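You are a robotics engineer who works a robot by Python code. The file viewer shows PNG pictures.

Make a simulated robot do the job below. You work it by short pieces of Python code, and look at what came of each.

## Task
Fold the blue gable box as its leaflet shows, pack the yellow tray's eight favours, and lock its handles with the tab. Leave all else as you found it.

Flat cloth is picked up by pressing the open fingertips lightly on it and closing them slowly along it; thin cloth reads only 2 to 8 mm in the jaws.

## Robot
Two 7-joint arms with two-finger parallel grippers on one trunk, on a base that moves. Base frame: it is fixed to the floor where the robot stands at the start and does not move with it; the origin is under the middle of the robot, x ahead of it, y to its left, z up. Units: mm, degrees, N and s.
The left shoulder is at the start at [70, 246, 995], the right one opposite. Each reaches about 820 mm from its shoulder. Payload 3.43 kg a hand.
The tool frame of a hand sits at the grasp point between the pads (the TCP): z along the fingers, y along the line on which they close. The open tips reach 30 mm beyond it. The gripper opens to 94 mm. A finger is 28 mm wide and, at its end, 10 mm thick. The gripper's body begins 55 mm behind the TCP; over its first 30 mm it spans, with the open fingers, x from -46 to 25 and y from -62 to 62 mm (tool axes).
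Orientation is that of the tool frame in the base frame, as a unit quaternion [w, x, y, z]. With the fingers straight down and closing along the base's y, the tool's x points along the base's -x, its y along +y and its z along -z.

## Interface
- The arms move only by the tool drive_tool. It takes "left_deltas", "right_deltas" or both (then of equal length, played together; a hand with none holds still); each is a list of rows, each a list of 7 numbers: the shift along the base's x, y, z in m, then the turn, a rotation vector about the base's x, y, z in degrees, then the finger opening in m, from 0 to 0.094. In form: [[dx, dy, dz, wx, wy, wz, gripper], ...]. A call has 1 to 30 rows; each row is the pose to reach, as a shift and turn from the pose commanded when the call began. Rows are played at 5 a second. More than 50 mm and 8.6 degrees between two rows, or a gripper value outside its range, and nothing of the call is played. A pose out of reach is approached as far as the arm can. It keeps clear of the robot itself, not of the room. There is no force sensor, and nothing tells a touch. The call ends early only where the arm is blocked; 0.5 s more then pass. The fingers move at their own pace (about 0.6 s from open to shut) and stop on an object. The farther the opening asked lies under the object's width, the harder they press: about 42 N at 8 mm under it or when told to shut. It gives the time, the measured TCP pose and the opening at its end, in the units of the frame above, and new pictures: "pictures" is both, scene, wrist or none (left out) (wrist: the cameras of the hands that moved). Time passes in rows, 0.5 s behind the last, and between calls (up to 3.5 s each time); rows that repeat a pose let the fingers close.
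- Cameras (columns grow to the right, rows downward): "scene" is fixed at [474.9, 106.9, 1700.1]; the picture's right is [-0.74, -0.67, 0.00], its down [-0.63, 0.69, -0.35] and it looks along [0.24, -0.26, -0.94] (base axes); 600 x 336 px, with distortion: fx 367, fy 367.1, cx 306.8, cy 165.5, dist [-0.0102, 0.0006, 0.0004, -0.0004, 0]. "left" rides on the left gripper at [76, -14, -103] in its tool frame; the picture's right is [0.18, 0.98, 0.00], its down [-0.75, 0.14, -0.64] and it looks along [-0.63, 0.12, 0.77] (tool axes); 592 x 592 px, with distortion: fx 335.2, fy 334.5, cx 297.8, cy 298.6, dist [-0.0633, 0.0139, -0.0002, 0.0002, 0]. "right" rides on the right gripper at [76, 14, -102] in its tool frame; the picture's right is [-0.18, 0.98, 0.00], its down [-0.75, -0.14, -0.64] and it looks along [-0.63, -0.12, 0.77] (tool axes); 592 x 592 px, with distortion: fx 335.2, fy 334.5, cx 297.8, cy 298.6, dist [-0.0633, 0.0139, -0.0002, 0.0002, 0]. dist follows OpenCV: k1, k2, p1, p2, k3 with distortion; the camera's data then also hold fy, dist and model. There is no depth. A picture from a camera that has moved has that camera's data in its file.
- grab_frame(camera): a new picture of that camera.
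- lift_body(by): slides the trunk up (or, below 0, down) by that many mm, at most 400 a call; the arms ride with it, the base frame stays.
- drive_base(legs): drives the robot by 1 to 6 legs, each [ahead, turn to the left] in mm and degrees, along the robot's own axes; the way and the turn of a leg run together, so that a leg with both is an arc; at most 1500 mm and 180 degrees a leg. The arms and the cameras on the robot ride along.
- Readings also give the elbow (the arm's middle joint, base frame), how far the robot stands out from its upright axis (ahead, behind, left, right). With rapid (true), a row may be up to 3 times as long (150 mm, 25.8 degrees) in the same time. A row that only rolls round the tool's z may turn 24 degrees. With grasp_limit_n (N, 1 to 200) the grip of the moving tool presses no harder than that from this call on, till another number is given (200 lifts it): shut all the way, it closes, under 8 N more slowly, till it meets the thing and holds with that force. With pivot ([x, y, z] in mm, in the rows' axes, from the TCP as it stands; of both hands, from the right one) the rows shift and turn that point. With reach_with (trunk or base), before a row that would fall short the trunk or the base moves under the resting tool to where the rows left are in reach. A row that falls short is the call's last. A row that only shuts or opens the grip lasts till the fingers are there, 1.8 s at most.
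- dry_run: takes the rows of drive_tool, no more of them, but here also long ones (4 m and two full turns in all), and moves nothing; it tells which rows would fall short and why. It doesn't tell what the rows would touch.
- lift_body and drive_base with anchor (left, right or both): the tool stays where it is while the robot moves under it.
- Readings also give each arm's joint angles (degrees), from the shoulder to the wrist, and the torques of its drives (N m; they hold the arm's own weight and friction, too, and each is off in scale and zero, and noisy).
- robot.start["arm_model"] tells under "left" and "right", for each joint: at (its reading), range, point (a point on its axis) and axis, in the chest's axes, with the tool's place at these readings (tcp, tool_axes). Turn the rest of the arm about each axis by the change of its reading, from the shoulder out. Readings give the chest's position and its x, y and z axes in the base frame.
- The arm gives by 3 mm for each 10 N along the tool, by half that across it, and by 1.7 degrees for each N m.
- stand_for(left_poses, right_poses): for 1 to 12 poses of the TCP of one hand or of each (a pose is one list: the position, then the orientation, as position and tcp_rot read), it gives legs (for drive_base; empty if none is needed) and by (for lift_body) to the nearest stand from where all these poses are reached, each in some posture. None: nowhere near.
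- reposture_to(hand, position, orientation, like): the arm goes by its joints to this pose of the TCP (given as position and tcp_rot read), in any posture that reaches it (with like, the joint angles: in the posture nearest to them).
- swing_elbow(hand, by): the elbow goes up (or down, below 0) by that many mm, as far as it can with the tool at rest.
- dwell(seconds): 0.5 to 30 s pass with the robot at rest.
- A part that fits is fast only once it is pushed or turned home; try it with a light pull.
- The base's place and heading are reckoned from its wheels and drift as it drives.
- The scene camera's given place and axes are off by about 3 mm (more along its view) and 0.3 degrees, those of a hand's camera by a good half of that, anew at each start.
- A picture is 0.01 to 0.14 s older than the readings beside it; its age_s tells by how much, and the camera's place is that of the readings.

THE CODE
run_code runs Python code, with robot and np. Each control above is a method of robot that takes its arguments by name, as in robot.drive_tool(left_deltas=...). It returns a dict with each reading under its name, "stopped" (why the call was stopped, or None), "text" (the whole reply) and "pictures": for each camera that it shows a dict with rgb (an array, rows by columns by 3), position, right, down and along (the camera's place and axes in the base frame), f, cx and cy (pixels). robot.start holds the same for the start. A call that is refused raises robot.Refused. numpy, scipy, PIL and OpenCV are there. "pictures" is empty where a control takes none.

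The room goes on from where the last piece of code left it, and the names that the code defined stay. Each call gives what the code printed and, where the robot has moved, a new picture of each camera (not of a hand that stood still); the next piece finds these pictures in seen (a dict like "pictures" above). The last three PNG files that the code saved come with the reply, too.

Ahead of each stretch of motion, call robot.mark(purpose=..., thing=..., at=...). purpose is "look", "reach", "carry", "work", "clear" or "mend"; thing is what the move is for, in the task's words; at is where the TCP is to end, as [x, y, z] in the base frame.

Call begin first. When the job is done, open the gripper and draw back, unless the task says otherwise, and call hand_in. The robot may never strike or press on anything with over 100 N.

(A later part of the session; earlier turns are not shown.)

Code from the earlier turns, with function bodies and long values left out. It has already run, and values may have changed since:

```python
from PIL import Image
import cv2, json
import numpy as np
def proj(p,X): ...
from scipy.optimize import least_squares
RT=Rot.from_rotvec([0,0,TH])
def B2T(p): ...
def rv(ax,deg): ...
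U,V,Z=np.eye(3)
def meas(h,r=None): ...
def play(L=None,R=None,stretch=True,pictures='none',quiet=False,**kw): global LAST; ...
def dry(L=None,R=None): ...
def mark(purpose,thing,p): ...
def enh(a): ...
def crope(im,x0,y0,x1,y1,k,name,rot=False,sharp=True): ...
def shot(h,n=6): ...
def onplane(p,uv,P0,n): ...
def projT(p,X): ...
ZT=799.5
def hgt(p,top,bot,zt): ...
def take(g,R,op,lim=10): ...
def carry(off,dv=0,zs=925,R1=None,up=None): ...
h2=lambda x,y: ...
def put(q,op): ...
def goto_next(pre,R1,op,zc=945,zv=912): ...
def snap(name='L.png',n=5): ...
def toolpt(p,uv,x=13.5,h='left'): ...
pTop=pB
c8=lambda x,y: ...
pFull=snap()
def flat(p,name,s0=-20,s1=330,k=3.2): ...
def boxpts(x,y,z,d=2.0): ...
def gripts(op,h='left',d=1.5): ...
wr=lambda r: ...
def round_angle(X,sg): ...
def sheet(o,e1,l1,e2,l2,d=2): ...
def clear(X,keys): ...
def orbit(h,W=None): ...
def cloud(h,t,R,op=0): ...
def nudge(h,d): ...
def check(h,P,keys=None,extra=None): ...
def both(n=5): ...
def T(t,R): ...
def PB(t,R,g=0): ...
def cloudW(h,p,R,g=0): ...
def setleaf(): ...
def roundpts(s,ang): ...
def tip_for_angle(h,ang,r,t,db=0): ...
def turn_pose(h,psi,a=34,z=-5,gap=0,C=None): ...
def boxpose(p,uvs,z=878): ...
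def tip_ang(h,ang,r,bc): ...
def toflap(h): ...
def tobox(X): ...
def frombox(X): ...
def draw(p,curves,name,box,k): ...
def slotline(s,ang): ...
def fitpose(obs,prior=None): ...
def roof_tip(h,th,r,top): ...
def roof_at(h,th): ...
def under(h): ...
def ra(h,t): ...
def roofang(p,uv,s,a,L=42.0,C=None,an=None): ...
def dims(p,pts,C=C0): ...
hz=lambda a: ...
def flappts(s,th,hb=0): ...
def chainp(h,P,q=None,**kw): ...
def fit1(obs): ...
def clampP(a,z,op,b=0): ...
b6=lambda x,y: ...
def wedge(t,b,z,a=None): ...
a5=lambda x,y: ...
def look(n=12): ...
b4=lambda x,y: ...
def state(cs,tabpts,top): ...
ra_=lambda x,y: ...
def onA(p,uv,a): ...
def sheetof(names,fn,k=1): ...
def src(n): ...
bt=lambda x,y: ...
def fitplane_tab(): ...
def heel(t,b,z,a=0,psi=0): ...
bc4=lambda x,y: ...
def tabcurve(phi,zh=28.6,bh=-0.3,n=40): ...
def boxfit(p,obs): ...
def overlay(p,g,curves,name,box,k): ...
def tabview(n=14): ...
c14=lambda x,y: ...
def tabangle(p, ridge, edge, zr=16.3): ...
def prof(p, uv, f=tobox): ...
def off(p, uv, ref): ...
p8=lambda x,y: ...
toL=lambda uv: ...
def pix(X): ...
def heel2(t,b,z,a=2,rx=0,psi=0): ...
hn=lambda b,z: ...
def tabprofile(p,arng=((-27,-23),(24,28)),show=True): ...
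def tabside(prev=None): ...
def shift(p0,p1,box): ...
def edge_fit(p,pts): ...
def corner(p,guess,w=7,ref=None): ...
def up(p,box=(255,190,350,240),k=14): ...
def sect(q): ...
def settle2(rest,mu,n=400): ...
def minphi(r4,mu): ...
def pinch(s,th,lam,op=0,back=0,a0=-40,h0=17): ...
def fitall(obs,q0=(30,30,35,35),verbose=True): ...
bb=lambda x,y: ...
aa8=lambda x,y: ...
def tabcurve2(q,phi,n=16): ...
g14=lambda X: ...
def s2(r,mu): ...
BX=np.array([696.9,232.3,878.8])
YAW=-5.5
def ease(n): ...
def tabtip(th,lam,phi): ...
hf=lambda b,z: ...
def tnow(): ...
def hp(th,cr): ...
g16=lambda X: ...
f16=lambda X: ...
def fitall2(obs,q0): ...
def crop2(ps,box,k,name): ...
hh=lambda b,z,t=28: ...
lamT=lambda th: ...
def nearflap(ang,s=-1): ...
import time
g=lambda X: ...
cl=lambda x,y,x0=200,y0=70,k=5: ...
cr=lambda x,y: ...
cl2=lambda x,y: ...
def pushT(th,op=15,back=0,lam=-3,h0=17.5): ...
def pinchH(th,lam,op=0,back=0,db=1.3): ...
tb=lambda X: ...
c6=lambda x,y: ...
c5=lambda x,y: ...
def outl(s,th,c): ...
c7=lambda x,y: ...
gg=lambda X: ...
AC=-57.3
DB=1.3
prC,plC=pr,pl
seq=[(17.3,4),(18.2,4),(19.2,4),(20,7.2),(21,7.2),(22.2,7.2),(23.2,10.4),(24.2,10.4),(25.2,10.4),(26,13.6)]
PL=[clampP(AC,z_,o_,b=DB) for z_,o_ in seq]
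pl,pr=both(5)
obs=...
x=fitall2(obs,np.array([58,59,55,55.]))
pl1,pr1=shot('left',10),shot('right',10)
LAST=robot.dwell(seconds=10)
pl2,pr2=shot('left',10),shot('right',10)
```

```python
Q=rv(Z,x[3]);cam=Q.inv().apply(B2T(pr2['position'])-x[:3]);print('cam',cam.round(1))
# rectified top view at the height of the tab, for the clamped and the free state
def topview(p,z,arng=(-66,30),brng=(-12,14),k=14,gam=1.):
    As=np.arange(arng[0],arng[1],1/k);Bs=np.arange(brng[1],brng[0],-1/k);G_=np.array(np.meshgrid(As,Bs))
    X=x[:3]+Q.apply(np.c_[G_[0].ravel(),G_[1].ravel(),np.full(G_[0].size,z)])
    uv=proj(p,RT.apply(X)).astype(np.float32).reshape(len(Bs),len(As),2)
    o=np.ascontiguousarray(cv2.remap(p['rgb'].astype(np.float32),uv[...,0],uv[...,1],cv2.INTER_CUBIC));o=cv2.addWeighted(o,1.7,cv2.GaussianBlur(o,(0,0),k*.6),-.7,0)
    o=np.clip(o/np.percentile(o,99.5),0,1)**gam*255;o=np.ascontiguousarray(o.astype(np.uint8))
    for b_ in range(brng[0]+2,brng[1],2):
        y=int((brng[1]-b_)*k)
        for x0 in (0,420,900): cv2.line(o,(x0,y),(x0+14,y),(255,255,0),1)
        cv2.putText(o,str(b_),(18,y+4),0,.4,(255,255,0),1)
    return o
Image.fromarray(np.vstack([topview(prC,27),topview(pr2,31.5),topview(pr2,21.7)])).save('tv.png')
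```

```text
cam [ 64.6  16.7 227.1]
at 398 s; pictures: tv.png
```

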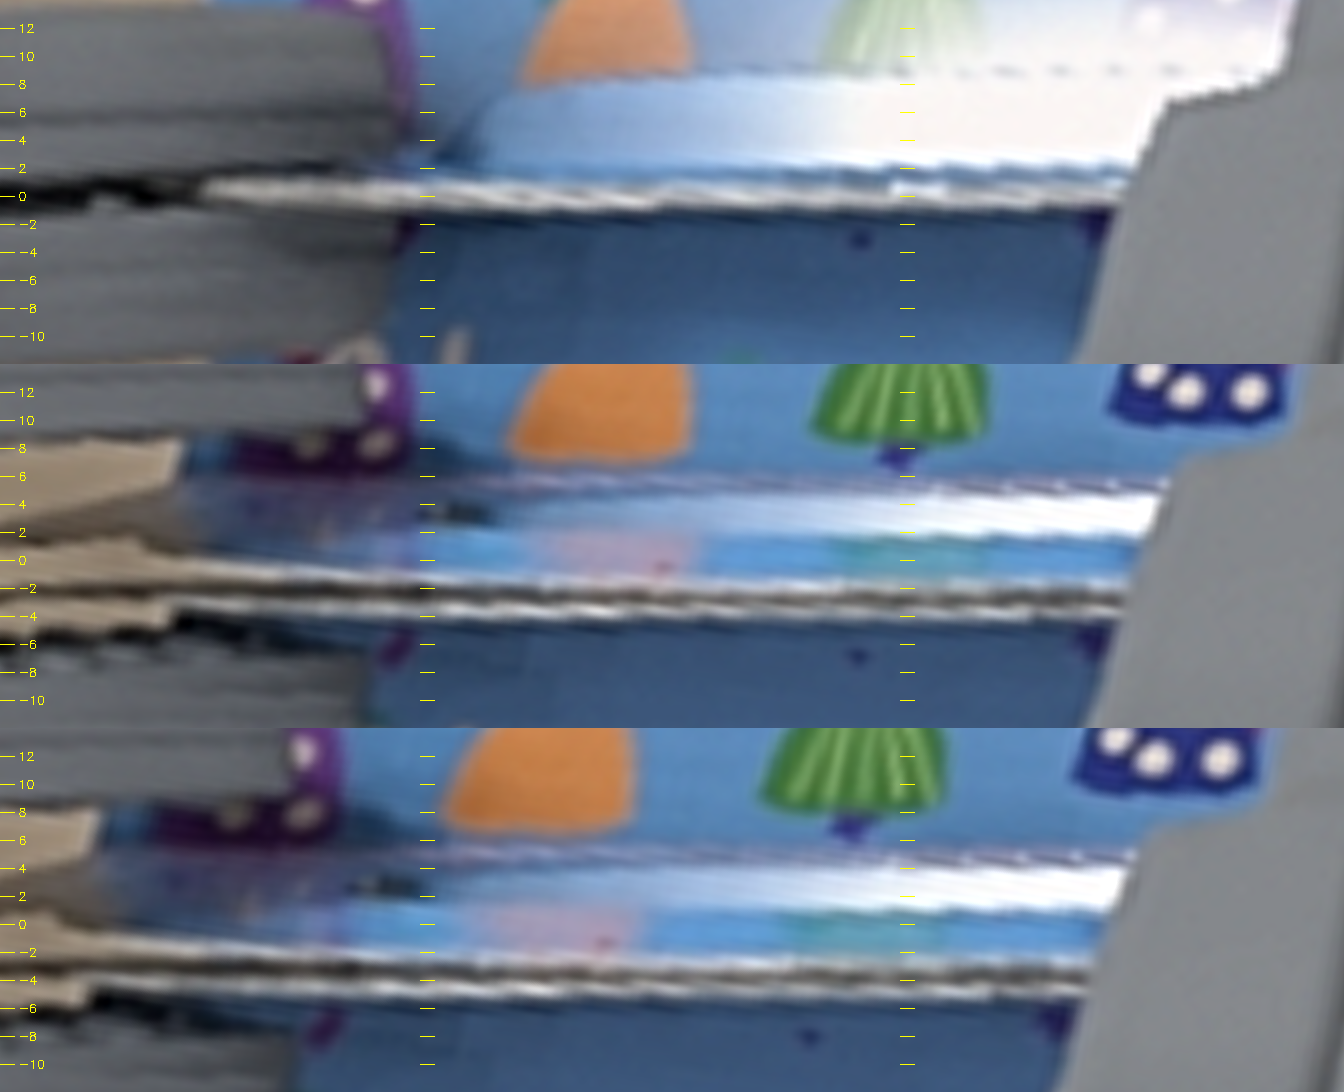

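```python
import os,glob
print(sorted([(round(os.path.getmtime(f))%100000,f) for f in glob.glob('*.png')])[-80:])
pics=[k for k,v in globals().items() if isinstance(v,dict) and 'rgb' in v]
print(pics)
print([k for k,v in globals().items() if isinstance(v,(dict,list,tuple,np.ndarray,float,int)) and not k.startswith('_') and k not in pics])
```

```text
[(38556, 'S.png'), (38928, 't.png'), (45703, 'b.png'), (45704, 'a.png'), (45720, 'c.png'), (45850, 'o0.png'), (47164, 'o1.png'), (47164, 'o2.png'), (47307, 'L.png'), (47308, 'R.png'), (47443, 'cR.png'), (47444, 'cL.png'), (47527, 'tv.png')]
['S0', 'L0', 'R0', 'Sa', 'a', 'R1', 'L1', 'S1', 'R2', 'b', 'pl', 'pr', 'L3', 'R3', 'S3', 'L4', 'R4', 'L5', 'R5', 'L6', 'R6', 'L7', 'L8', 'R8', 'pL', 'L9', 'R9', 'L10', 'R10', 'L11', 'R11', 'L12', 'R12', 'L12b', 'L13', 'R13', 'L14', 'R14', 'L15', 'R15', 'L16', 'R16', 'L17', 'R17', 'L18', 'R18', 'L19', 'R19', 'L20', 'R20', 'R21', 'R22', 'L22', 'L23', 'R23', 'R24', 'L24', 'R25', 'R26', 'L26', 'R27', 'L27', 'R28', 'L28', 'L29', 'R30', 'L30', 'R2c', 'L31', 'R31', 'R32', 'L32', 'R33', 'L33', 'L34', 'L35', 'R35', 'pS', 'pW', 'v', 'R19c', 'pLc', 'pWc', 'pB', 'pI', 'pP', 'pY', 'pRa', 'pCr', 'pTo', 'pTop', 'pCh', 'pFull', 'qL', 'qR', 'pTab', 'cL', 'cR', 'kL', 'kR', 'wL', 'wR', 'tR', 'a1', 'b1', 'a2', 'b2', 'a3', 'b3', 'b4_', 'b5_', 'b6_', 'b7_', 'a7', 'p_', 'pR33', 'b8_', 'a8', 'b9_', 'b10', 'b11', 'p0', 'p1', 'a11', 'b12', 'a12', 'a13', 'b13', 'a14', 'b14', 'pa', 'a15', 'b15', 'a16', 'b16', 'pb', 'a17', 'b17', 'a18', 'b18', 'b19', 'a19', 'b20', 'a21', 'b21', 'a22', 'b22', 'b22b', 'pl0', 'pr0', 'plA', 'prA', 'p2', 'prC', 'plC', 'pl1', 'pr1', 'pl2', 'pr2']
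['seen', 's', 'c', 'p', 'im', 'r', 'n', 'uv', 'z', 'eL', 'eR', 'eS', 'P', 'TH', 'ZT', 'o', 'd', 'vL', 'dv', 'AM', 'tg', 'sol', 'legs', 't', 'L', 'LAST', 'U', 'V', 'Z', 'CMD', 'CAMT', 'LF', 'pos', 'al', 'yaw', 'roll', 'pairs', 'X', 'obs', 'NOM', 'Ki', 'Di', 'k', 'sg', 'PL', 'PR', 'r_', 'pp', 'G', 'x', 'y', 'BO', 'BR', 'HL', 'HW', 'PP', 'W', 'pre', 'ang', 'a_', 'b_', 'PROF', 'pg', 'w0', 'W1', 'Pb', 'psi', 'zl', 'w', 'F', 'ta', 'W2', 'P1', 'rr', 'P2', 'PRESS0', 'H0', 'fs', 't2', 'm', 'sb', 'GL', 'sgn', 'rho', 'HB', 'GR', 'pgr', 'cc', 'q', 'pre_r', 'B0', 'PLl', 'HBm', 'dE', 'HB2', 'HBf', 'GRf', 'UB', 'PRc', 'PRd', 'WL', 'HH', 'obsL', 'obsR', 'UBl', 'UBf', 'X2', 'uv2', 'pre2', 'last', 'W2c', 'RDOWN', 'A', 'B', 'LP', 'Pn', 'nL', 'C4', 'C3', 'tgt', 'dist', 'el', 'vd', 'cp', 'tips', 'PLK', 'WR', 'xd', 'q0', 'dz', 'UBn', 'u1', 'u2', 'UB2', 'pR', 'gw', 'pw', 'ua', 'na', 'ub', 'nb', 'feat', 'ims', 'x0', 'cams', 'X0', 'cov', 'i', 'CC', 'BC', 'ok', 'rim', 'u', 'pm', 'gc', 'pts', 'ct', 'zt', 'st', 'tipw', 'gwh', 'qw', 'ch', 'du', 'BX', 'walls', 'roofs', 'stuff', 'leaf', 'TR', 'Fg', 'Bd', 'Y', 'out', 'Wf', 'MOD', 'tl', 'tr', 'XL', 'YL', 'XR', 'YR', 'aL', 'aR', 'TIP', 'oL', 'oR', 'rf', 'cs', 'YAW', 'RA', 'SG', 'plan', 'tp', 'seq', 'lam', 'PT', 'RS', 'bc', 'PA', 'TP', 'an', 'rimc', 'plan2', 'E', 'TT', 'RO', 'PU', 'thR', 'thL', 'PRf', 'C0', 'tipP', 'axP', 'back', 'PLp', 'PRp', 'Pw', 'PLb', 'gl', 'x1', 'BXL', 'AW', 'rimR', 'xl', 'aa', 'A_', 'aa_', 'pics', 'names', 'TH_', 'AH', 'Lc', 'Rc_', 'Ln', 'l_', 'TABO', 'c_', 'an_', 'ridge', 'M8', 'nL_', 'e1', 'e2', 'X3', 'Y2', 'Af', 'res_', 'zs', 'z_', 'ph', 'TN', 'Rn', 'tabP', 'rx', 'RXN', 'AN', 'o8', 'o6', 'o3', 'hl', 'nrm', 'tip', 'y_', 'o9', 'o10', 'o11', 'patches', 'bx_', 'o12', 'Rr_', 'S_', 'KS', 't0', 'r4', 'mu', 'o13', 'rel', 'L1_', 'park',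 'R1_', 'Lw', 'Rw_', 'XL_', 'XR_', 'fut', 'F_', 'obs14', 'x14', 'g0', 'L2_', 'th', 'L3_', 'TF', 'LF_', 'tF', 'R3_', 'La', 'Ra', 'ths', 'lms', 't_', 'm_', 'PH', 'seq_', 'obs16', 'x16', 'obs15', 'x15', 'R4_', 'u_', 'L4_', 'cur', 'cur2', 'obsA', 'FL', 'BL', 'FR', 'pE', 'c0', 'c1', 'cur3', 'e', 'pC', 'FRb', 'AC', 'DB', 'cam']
at 398 s; pictures: none, as the robot has not moved
```

```python
def tile(names,k=1.3):
    ims=[cv2.resize(enh(globals()[n]['rgb'][:400]),None,fx=k,fy=k,interpolation=cv2.INTER_CUBIC) for n in names]
    for im_,n in zip(ims,names): cv2.putText(im_,n,(8,24),0,.8,(255,0,0),2)
    return np.vstack([np.hstack(ims[i:i+2]) for i in range(0,len(ims),2)])
Image.fromarray(tile(['pY','pRa','pCr','pTo','pTop','pFull'],1.1)).save('a.png')
print(ZT,BX)
```

```text
799.5 [696.9 232.3 878.8]
at 398 s; pictures: a.png
```

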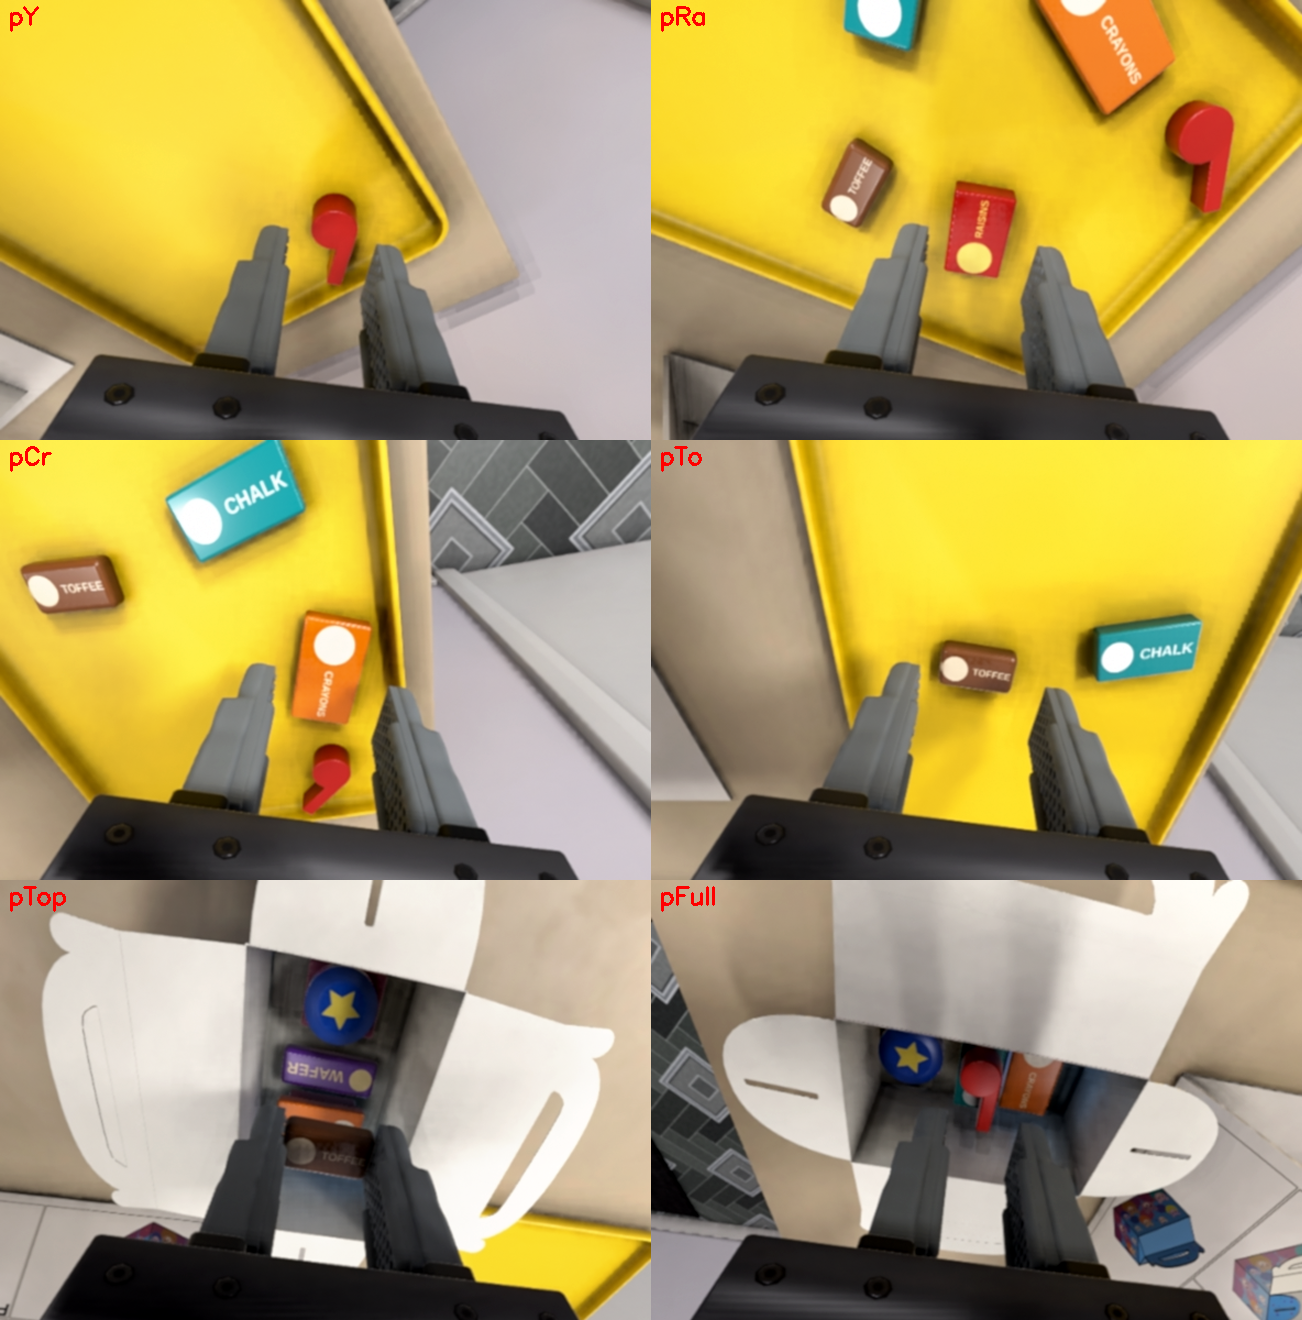

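```python
from scipy.optimize import minimize
LT=7.2
def sect2(q):
    tT,tH,cT,cH,ph=np.radians(q)
    rT=np.array([-38.75+42*np.sin(tT),42*np.cos(tT)]);rH=np.array([38.75-42*np.sin(tH),42*np.cos(tH)])
    uT=np.array([np.sin(tT-cT),np.cos(tT-cT)]);uH=np.array([-np.sin(tH-cH),np.cos(tH-cH)])
    nT=np.array([uT[1],-uT[0]]);nH=np.array([-uH[1],uH[0]])
    hg=rT+12*uT;w=tT-cT+ph;ut=np.array([np.sin(w),np.cos(w)]);nt=np.array([ut[1],-ut[0]])
    E=rH+10.7*uH-.25*nH
    g=[(E-hg)@nt-.25];s=[(E-hg)@ut]
    tpT=rT+37.5*uT;tpH=rH+37.5*uH
    if (tpT-tpH)@(uT+uH)<0: g.append((tpT-rH)@nH-.5);s.append((tpT-rH)@uH)
    else: g.append((tpH-rT)@nT-.5);s.append(75-(tpH-rT)@uT)
    if (rT-rH)@(uT+uH)>0: g.append((rT-rH)@nH-.5);s.append((rT-rH)@uH)
    else: g.append((rH-rT)@nT-.5);s.append(-(rH-rT)@uT)
    tip=hg+LT*ut
    return np.array(g),np.array(s),np.array([-((tip-rH)@nH)-.25,(tip-rH)@uH,rH[0]-rT[0]])
def settle3(rest,ph,mu,D=(7.5,7.5,6.5,6.5),K=(1,1,1,1),n=500):
    q=np.array([66.3,66.3,66.3,66.3]);rest=np.array(rest,float);K=np.array(K,float);Df=np.array(D)*K
    N=np.zeros(3);F=np.zeros(3);f=np.zeros(4);Mi=1/(K*(25 if rest[0]>40 else 70))
    for it in range(n):
        S=lambda q:sect2(np.r_[q,ph]);g,s,o=S(q);J=[S(q+1e-4*np.eye(4)[i]) for i in range(4)]
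        Jg=np.array([(j[0]-g)/1e-4 for j in J]).T;Js=np.array([(j[1]-s)/1e-4 for j in J]).T
        v=Mi*(-K*(q-rest)+Jg.T@N+Js.T@F+f)
        for k in range(40):
            for i in range(4):
                d=np.clip(f[i]-v[i]/Mi[i],-Df[i],Df[i])-f[i];f[i]+=d;v[i]+=Mi[i]*d
            for i in range(3):
                d=max(-N[i],-(g[i]+Jg[i]@v)/(Jg[i]@(Mi*Jg[i])));N[i]+=d;v+=Mi*Jg[i]*d
                d=np.clip(F[i]-(Js[i]@v)/(Js[i]@(Mi*Js[i])),-mu*N[i],mu*N[i])-F[i];F[i]+=d;v+=Mi*Js[i]*d
        q=q+v;g,s,o=S(q)
        if s[0]>LT: return 'off'
        if np.abs(v).max()<1e-3 and it>10: break
    return '%d/%d %d/%d out %.1f h %.1f gap %.1f past %.1f'%(*q.round(),*o,LT-s[0])
t0=time.time()
for mu in (0,.2,.4,.7):
    print('mu',mu,'old:',[settle3([23.5,23.5,32,32],ph,mu) for ph in (118,145)])
    for ph in (95,110,120,130,140,150,165):
        print('   ',ph,settle3([50.3,51,49.5,48.5],ph,mu))
print(time.time()-t0)
```

```text
mu 0 old: ['off', 'off']
    95 58/59 56/55 out 1.8 h 11.5 gap 6.1 past 1.7
    110 57/59 56/55 out 1.5 h 10.3 gap 6.0 past 1.5
    120 57/60 56/55 out 1.3 h 10.0 gap 5.8 past 1.5
    130 57/61 56/55 out 1.1 h 9.9 gap 5.4 past 1.4
    140 56/63 57/55 out 0.4 h 10.5 gap 5.3 past 0.4
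    150 off
    165 off
mu 0.2 old: ['off', 'off']
    95 58/59 56/55 out 1.8 h 11.5 gap 6.1 past 1.7
    110 58/59 56/55 out 1.6 h 10.2 gap 6.0 past 1.6
    120 58/60 56/55 out 1.6 h 9.8 gap 5.6 past 1.8
    130 57/61 56/55 out 1.2 h 9.8 gap 5.4 past 1.4
    140 57/63 57/55 out 0.5 h 10.3 gap 5.1 past 0.6
    150 off
    165 66/66 67/67 out 1.0 h 5.1 gap 0.5 past 5.7
mu 0.4 old: ['off', 'off']
    95 58/59 56/55 out 1.8 h 11.5 gap 6.1 past 1.7
    110 58/59 56/55 out 1.7 h 10.2 gap 5.9 past 1.7
    120 58/60 56/55 out 1.8 h 9.6 gap 5.4 past 2.1
    130 57/61 57/55 out 1.3 h 9.7 gap 5.2 past 1.6
    140 58/63 58/56 out 0.9 h 9.7 gap 4.5 past 1.3
    150 66/66 67/67 out 2.8 h 5.8 gap 0.5 past 5.7
    165 66/66 67/67 out 1.0 h 5.1 gap 0.5 past 5.7
mu 0.7 old: ['off', '66/66 66/67 out 3.4 h 6.1 gap 0.5 past 5.7']
    95 58/59 56/55 out 1.8 h 11.5 gap 6.1 past 1.7
    110 58/59 56/55 out 1.8 h 10.1 gap 5.8 past 1.9
    120 58/61 56/55 out 1.9 h 9.5 gap 5.2 past 2.3
    130 65/65 65/64 out 4.1 h 7.4 gap 1.3 past 5.3
    140 66/66 66/66 out 3.8 h 6.5 gap 0.6 past 5.6
    150 66/67 67/66 out 2.8 h 5.9 gap 0.5 past 5.6
    165 66/66 67/67 out 1.0 h 5.1 gap 0.5 past 5.7
16.02553701400757
at 398 s; pictures: none, as the robot has not moved
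```

```python
def starc(p,box):
    x0,y0,x1,y1=box;a_=p['rgb'][y0:y1,x0:x1].astype(float);w_=np.clip((a_[...,0]+a_[...,1])/2-a_[...,2]-15,0,None)
    import scipy.ndimage as ni
    lab,n_=ni.label(w_>0.35*w_.max());k_=lab[np.unravel_index(np.argmax(ni.gaussian_filter(w_,2)),w_.shape)];yy,xx=np.nonzero(lab==k_);return np.array([x0+xx.mean(),y0+yy.mean()]),len(xx)
u1_,n1=starc(pTop,(285,95,335,140));u2_,n2=starc(pFull,(215,140,258,182));print(u1_,n1,u2_,n2)
def res(X): return np.r_[projT(pTop,X)[0]-u1_,projT(pFull,X)[0]-u2_]
o=least_squares(res,np.array([660,235,830.]));print(o.x,o.fun,o.x[2]-879.3)
print(B2T(pTop['position']),B2T(pFull['position']))
crope(pTop['rgb'],210,40,440,300,4,'a.png');crope(pFull['rgb'],150,110,470,320,4,'b.png')
```

```text
[309.2 116.3] 443 [235.2 160.8] 290
[658.3 228.8 829.5] [ 0.9 -1.1  1.4  0.9] -49.81934574220861
[ 621.3  215.3 1024.6] [ 682.4  337.7 1018.6]
at 398 s; pictures: a.png, b.png
```

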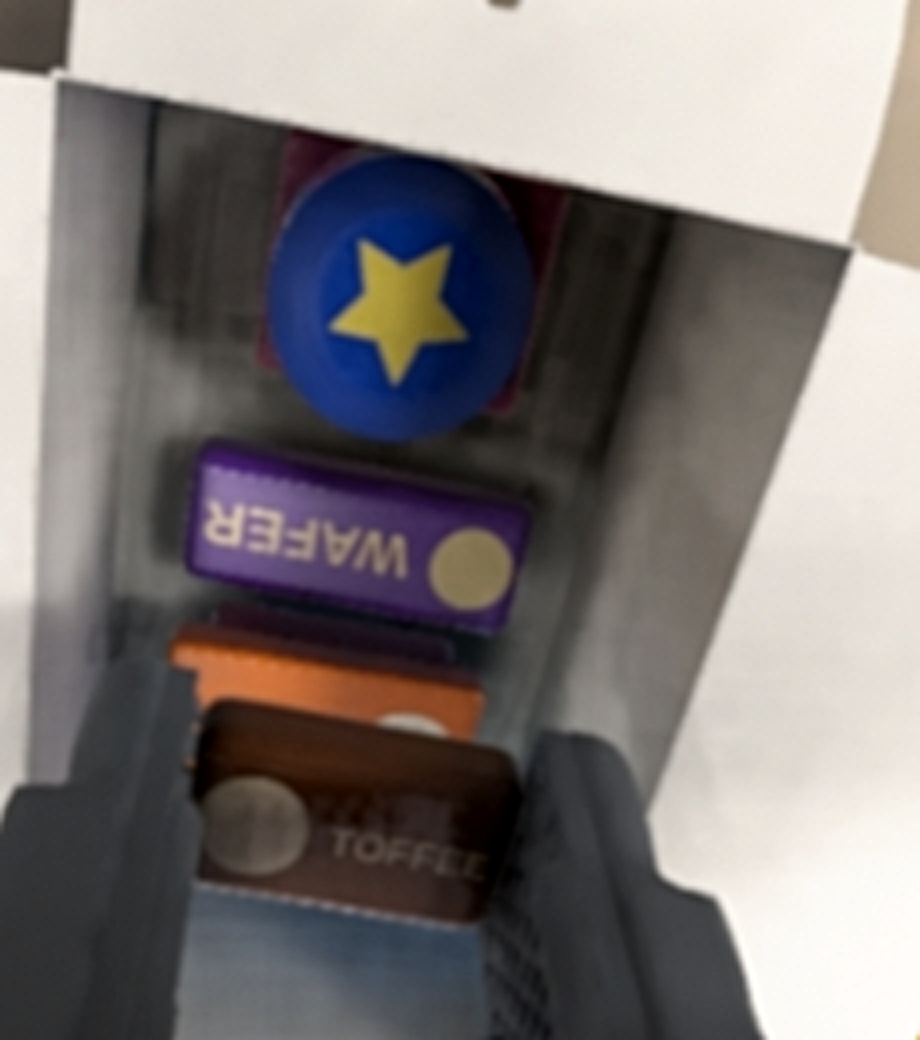

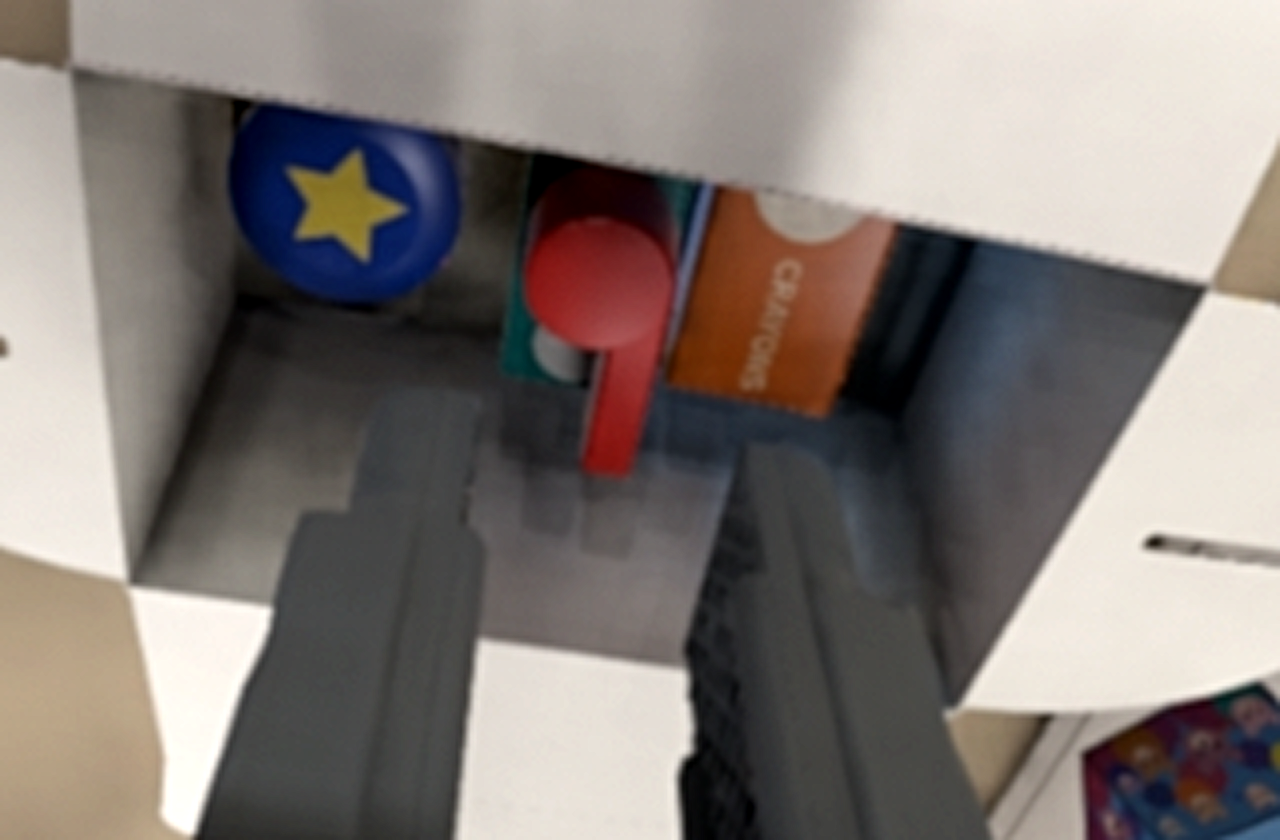

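```python
for r in ([50.3,51,49.5,48.5],[50.3,51,48,48],[51.5,52.2,49.5,50],[52.5,53,49.5,50.5],[53.5,53.5,50,51],[54.5,54.5,51,52],[50.3,53,49.5,50.5],[53,51,49.5,48.5]):
    print(r,[settle3(r,ph,.4) for ph in (97,110)])
# tab angle from the end view now
crope(pl2['rgb'],280,225,315,270,24,'a.png')
```

```text
[50.3, 51, 49.5, 48.5] ['58/59 56/55 out 1.8 h 11.2 gap 6.1 past 1.6', '58/59 56/55 out 1.7 h 10.2 gap 5.9 past 1.7']
[50.3, 51, 48, 48] ['58/59 55/55 out 2.2 h 11.0 gap 6.1 past 2.0', '58/59 54/54 out 2.0 h 9.9 gap 5.9 past 2.1']
[51.5, 52.2, 49.5, 50] ['59/60 56/57 out 2.9 h 11.0 gap 5.2 past 2.7', '59/60 56/56 out 2.5 h 9.7 gap 5.1 past 2.7']
[52.5, 53, 49.5, 50.5] ['60/60 56/57 out 3.4 h 10.7 gap 4.8 past 3.3', '60/60 56/57 out 2.9 h 9.6 gap 4.7 past 3.1']
[53.5, 53.5, 50, 51] ['60/60 57/58 out 3.6 h 10.5 gap 4.4 past 3.5', '60/61 57/58 out 3.1 h 9.5 gap 4.4 past 3.3']
[54.5, 54.5, 51, 52] ['61/61 58/59 out 4.0 h 10.6 gap 3.9 past 3.9', '61/61 58/59 out 3.5 h 9.3 gap 3.9 past 3.7']
[50.3, 53, 49.5, 50.5] ['58/61 56/57 out 2.6 h 12.4 gap 5.4 past 2.2', '58/61 56/57 out 2.1 h 10.9 gap 5.4 past 1.8']
[53, 51, 49.5, 48.5] ['60/59 56/55 out 3.0 h 10.2 gap 5.2 past 3.1', '59/60 57/55 out 2.6 h 9.6 gap 5.1 past 2.8']
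at 398 s; pictures: a.png
```

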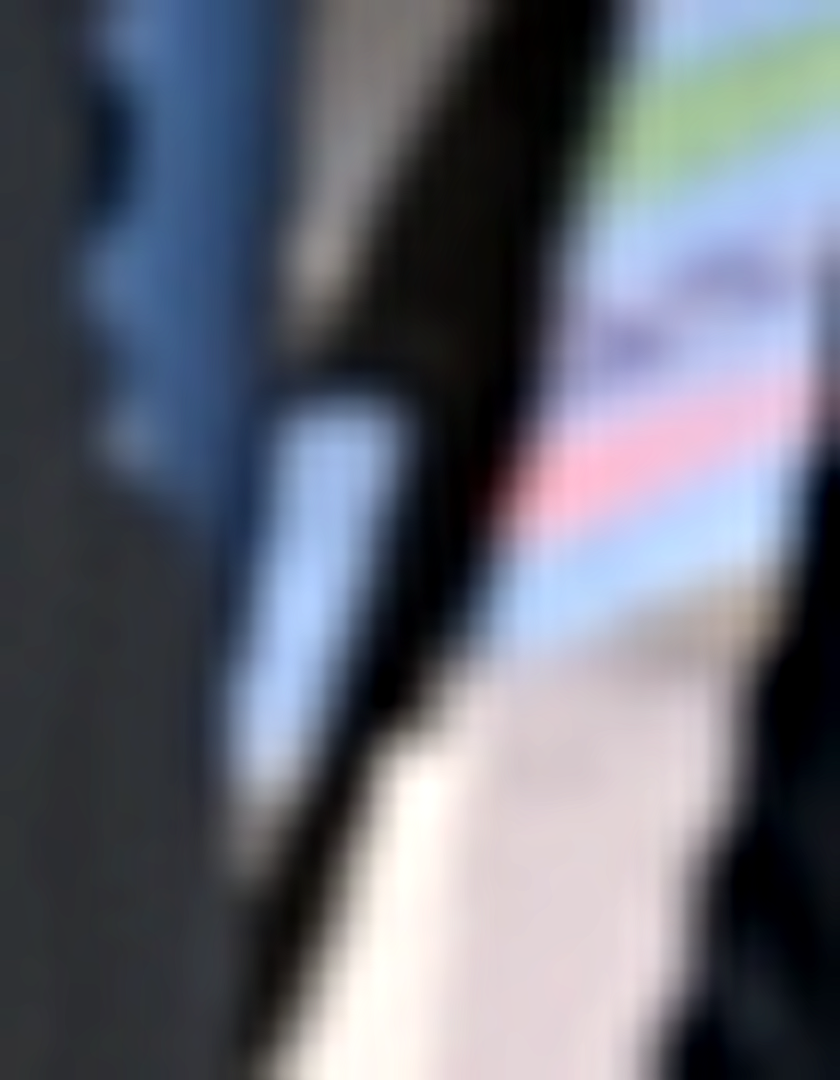

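```python
xF=x.copy()
ha=lambda b,z,a,t=28:heel2(t,b,z,a)
# gap centre at the far ears, in the right hand's frame
gC=tobox(xF[:3]+rv(Z,xF[3]).apply([56,0.7,0]));print('gap',gC.round(1))
PR=[ha(0+(gC[1]-0)*t,72+(50.5-72)*t,49+(60.5-49)*min(1,1.3*t)) for t in ease(4)]
PL=[clampP(AC+(-75-AC)*t,26+(46-26)*t,13.6+(10-13.6)*(t>.8),b=DB+(4.5-DB)*t*t) for t in ease(4)]
dry(L=PL,R=PR)
mark('mend','blue gable box: part the handles to crease the roofs deeper',PR[-1][0])
play(L=PL,R=PR)
pl,pr=both(6)
pm,Rm=meas('right');print('heel',tobox(pm+Rm.apply([-13.5,0,30])).round(1))
crope(pl['rgb'],255,150,345,280,10,'cL.png')
```

```text
gap [55.1  0.5  2.5]
left 4 every row is in reach
right 4 every row is in reach
t 400.0 chest z 1256.2
left at [611.1 245.2 956.4] err [-0.5 -0.5  0.7] rot err [ 0.1  0.2 -0.4] w 9.6 q [65.3, 23.0, 81.1, 117.2, -17.2, 105.7, -118.8]
right at [755.8 225.5 963.2] err [-1.2  0.7  1.1] rot err [0.3 0.  0.2] w 0.1 q [104.5, 15.7, 44.1, 75.1, -19.3, -43.3, 129.4]
heel [59.2  1.2 51.6]
at 400 s; pictures: scene, right, left, L.png, R.png, cL.png
```

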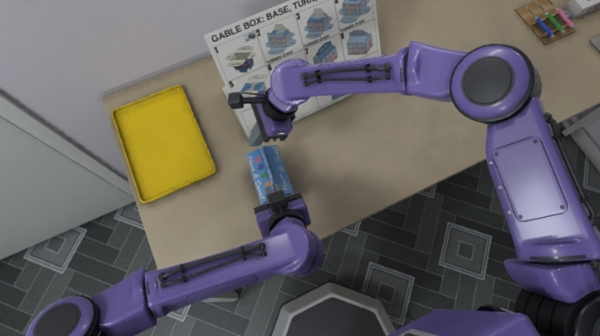

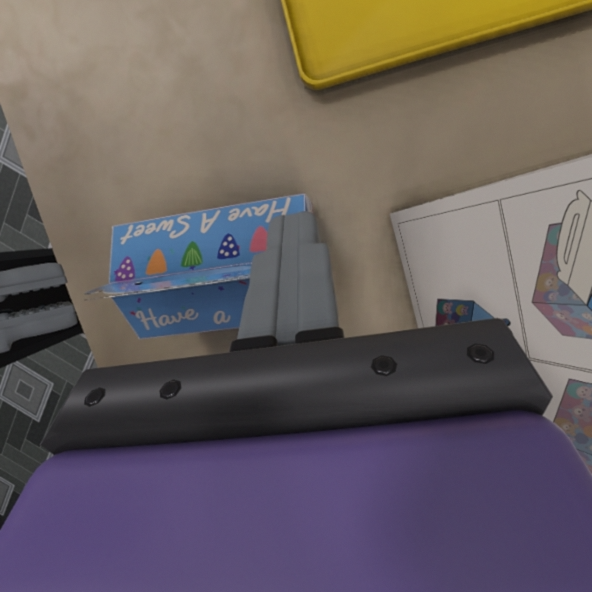

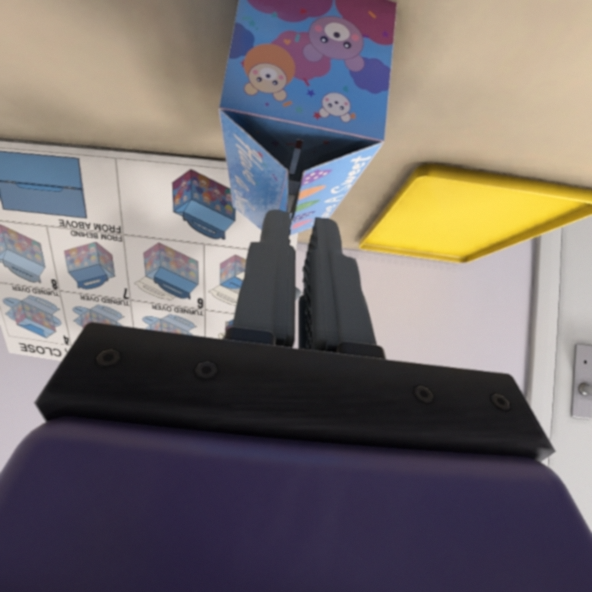

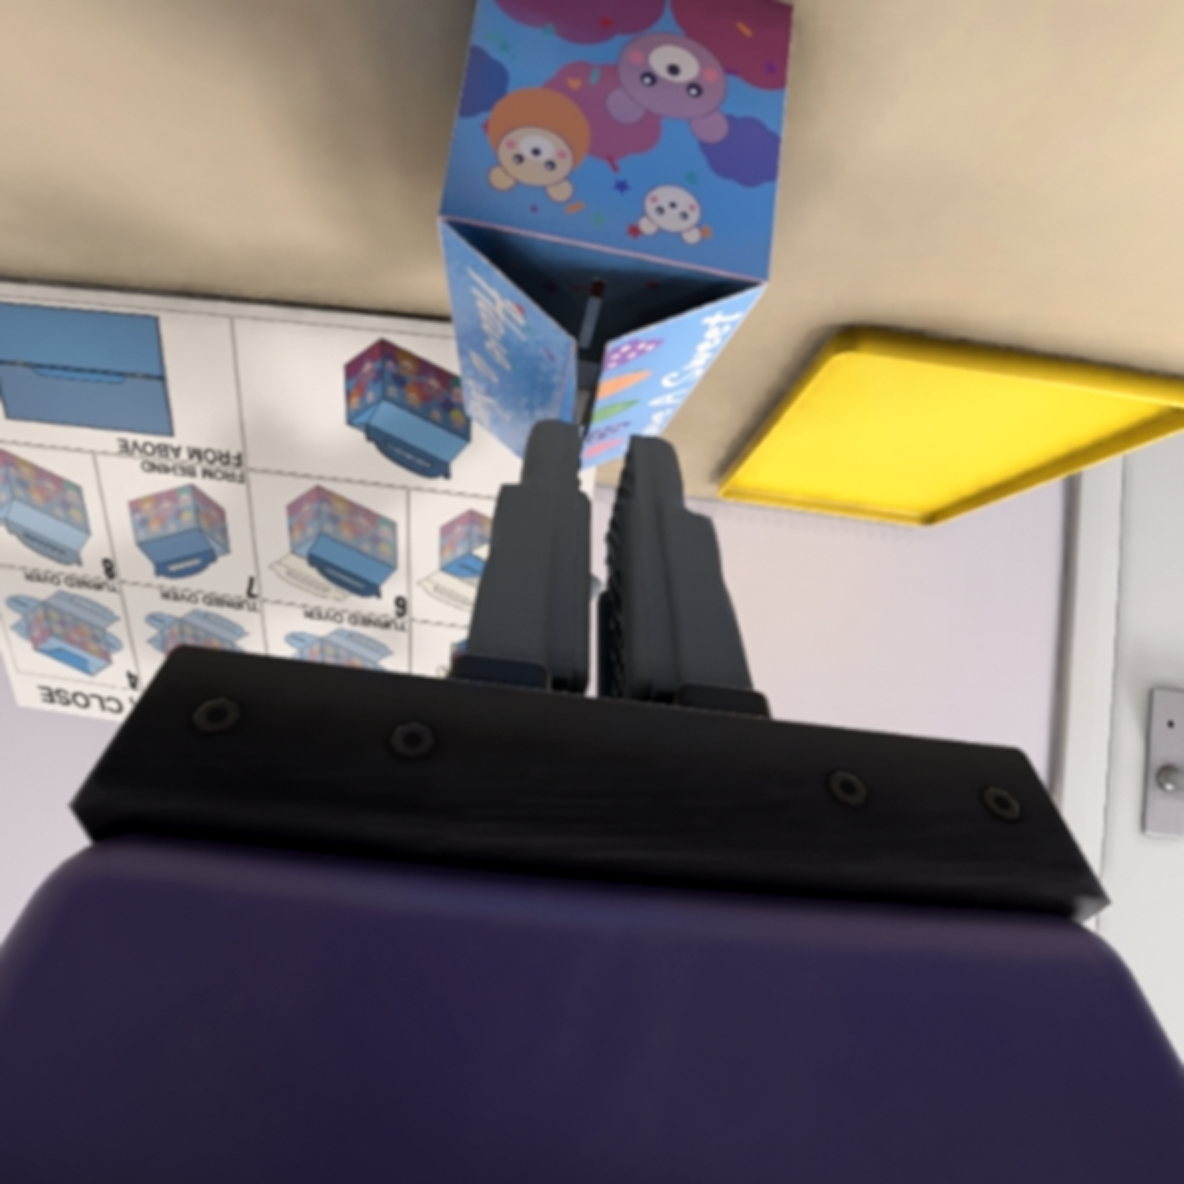

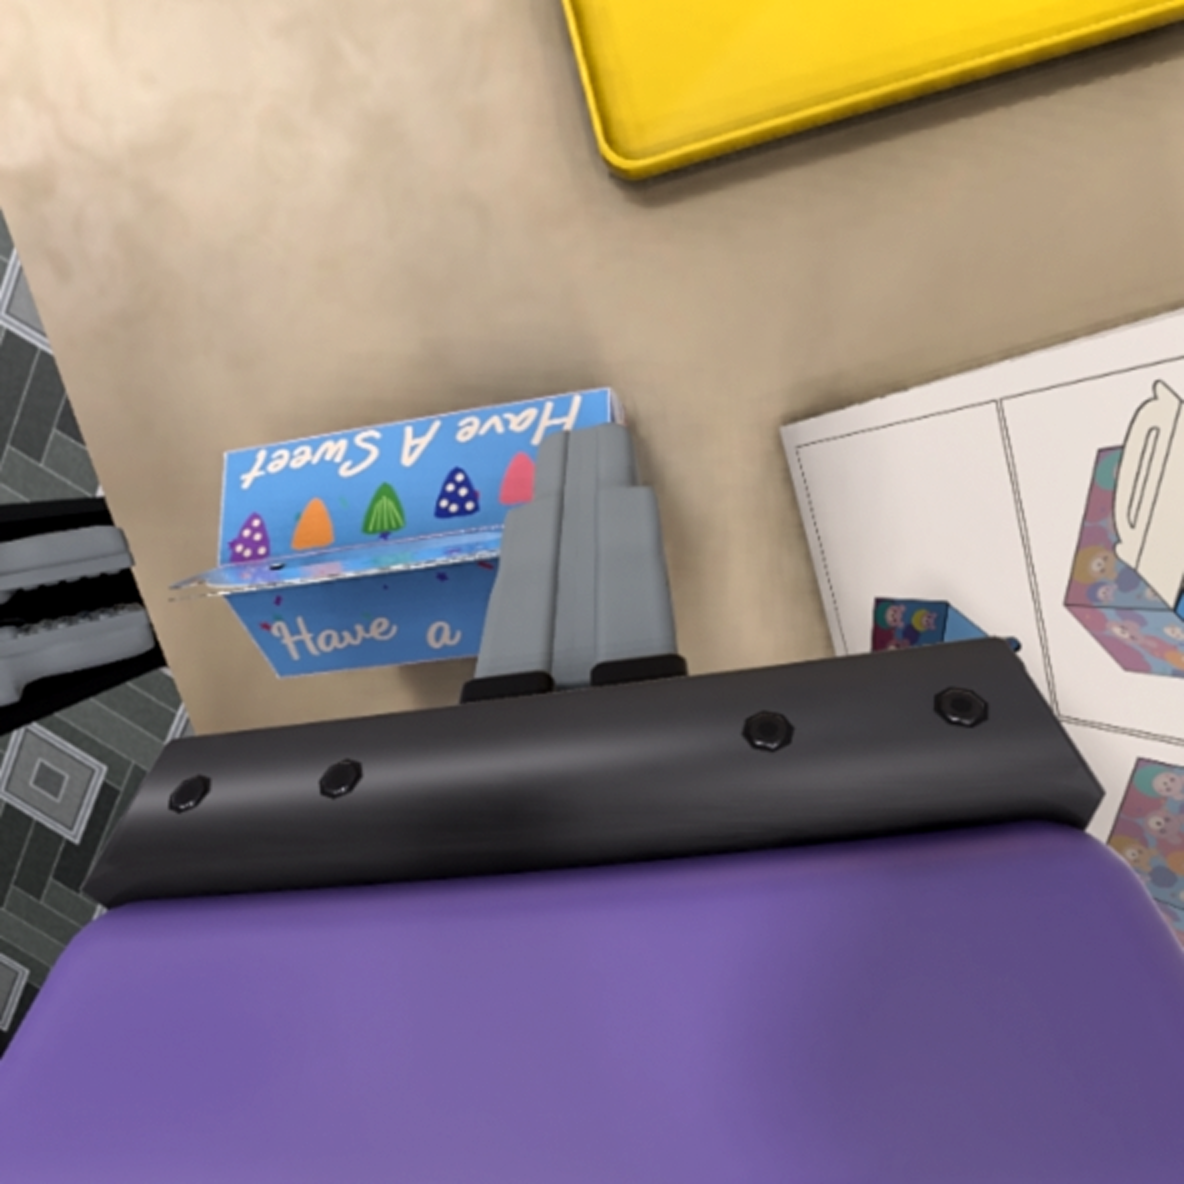

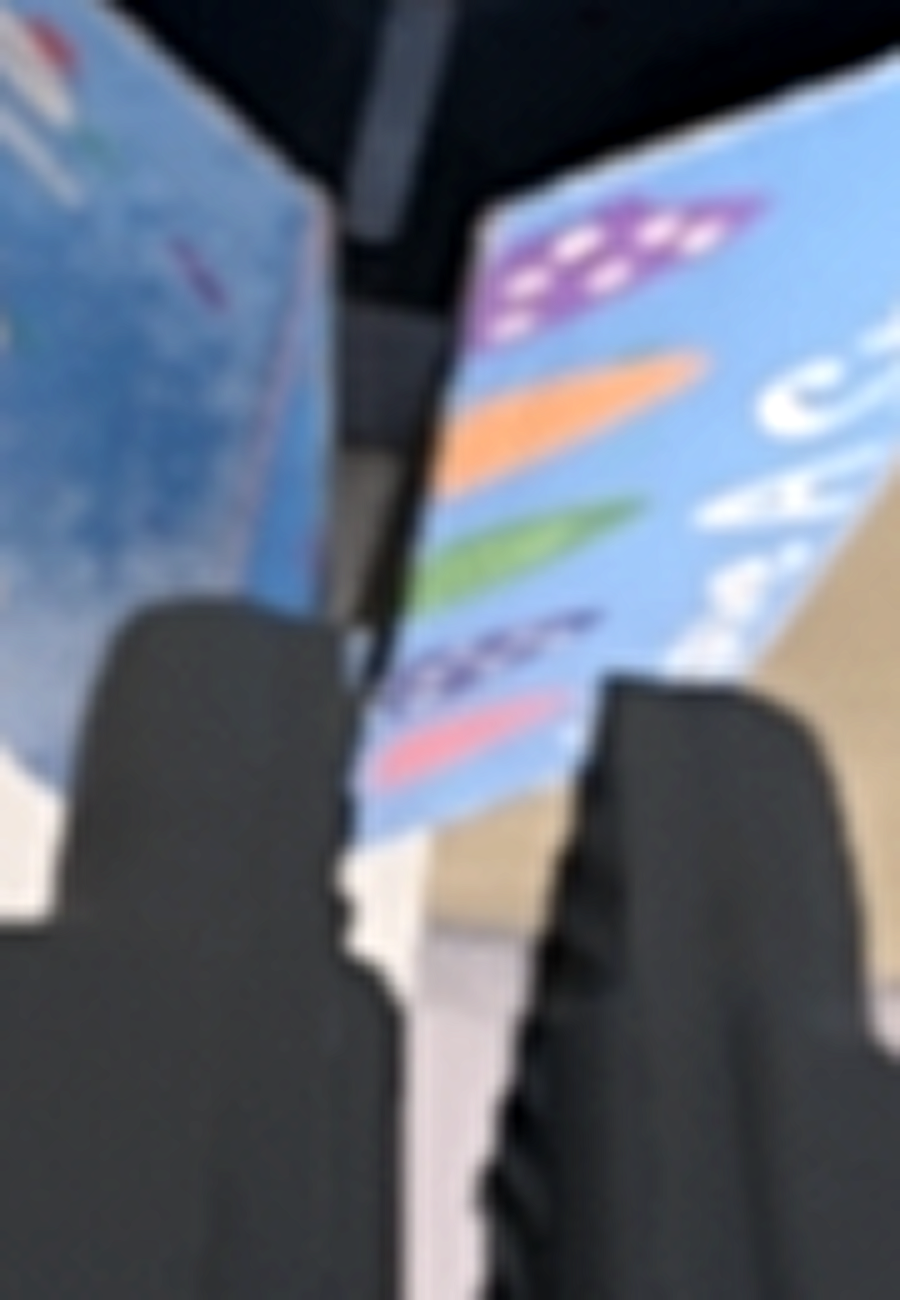

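```python
xS=x.copy();x=np.r_[BX,YAW];Q=rv(Z,YAW)
Image.fromarray(np.vstack([topview(pr,58.5,arng=(-66,64),k=10),topview(pr,45.5,arng=(-66,64),k=10),topview(pr,22.3,arng=(-66,64),k=10)])).save('tv.png')
x=xS
print(tobox(B2T(pr['position'])).round(1))
for uv_,z_ in ((h2(611,388),.7),(h2(224,452),.7),(h2(277,677),.7)): print(tobox(onplane(pr,uv_,frombox([0,0,z_]),Z)).round(1))
```

```text
[ 74.4  17.2 209.3]
[62.9 38.9  0.7]
[-65.7  40.4   0.7]
[-66.8 -37.6   0.7]
at 400 s; pictures: tv.png
```

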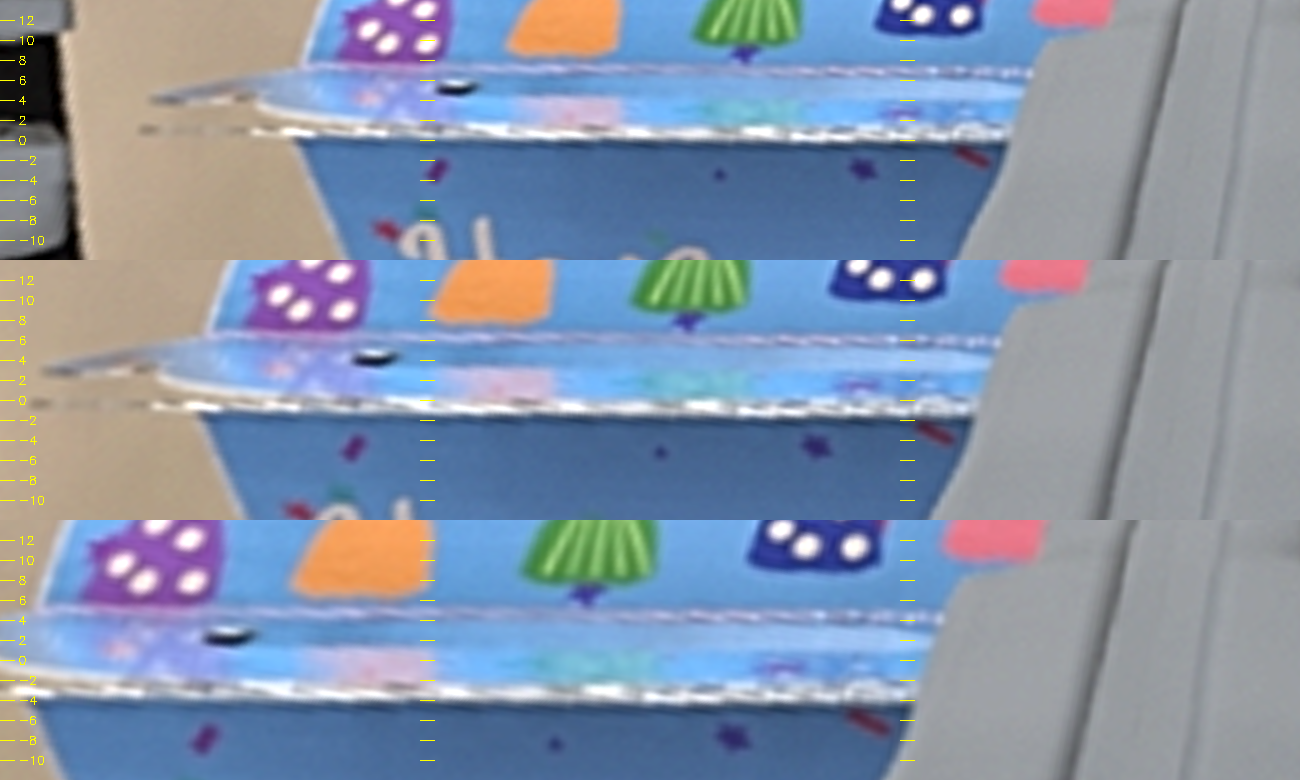

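```python
PR=[ha(b_,z_,a_) for b_,z_,a_ in ((-0.5,48,60.5),(-0.8,45.2,60.5),(-1.0,43.4,60.5),(-1.8,43,60.5),(-4.2,43,60.3),(-8,43.8,59.5),(-12.5,45.2,58),(-17.3,46.8,56),(-21.5,48,54),(-24,48.8,53))]
dry(R=PR)
mark('mend','blue gable box: swing the tab handle aside',PR[-1][0])
play(R=PR)
pl,pr=both(6)
pm,Rm=meas('right');print('heel',tobox(pm+Rm.apply([-13.5,0,30])).round(1))
```

```text
right 10 every row is in reach
t 402.4 chest z 1256.2
right at [746.9 200.3 960.1] err [-0.3 -0.8 -0.3] rot err [ 0.3 -0.1  0.1] w 0.1 q [106.3, 19.5, 42.4, 79.7, -19.9, -41.6, 127.4]
heel [ 52.8 -24.7  48.5]
at 402 s; pictures: scene, right, L.png, R.png
```

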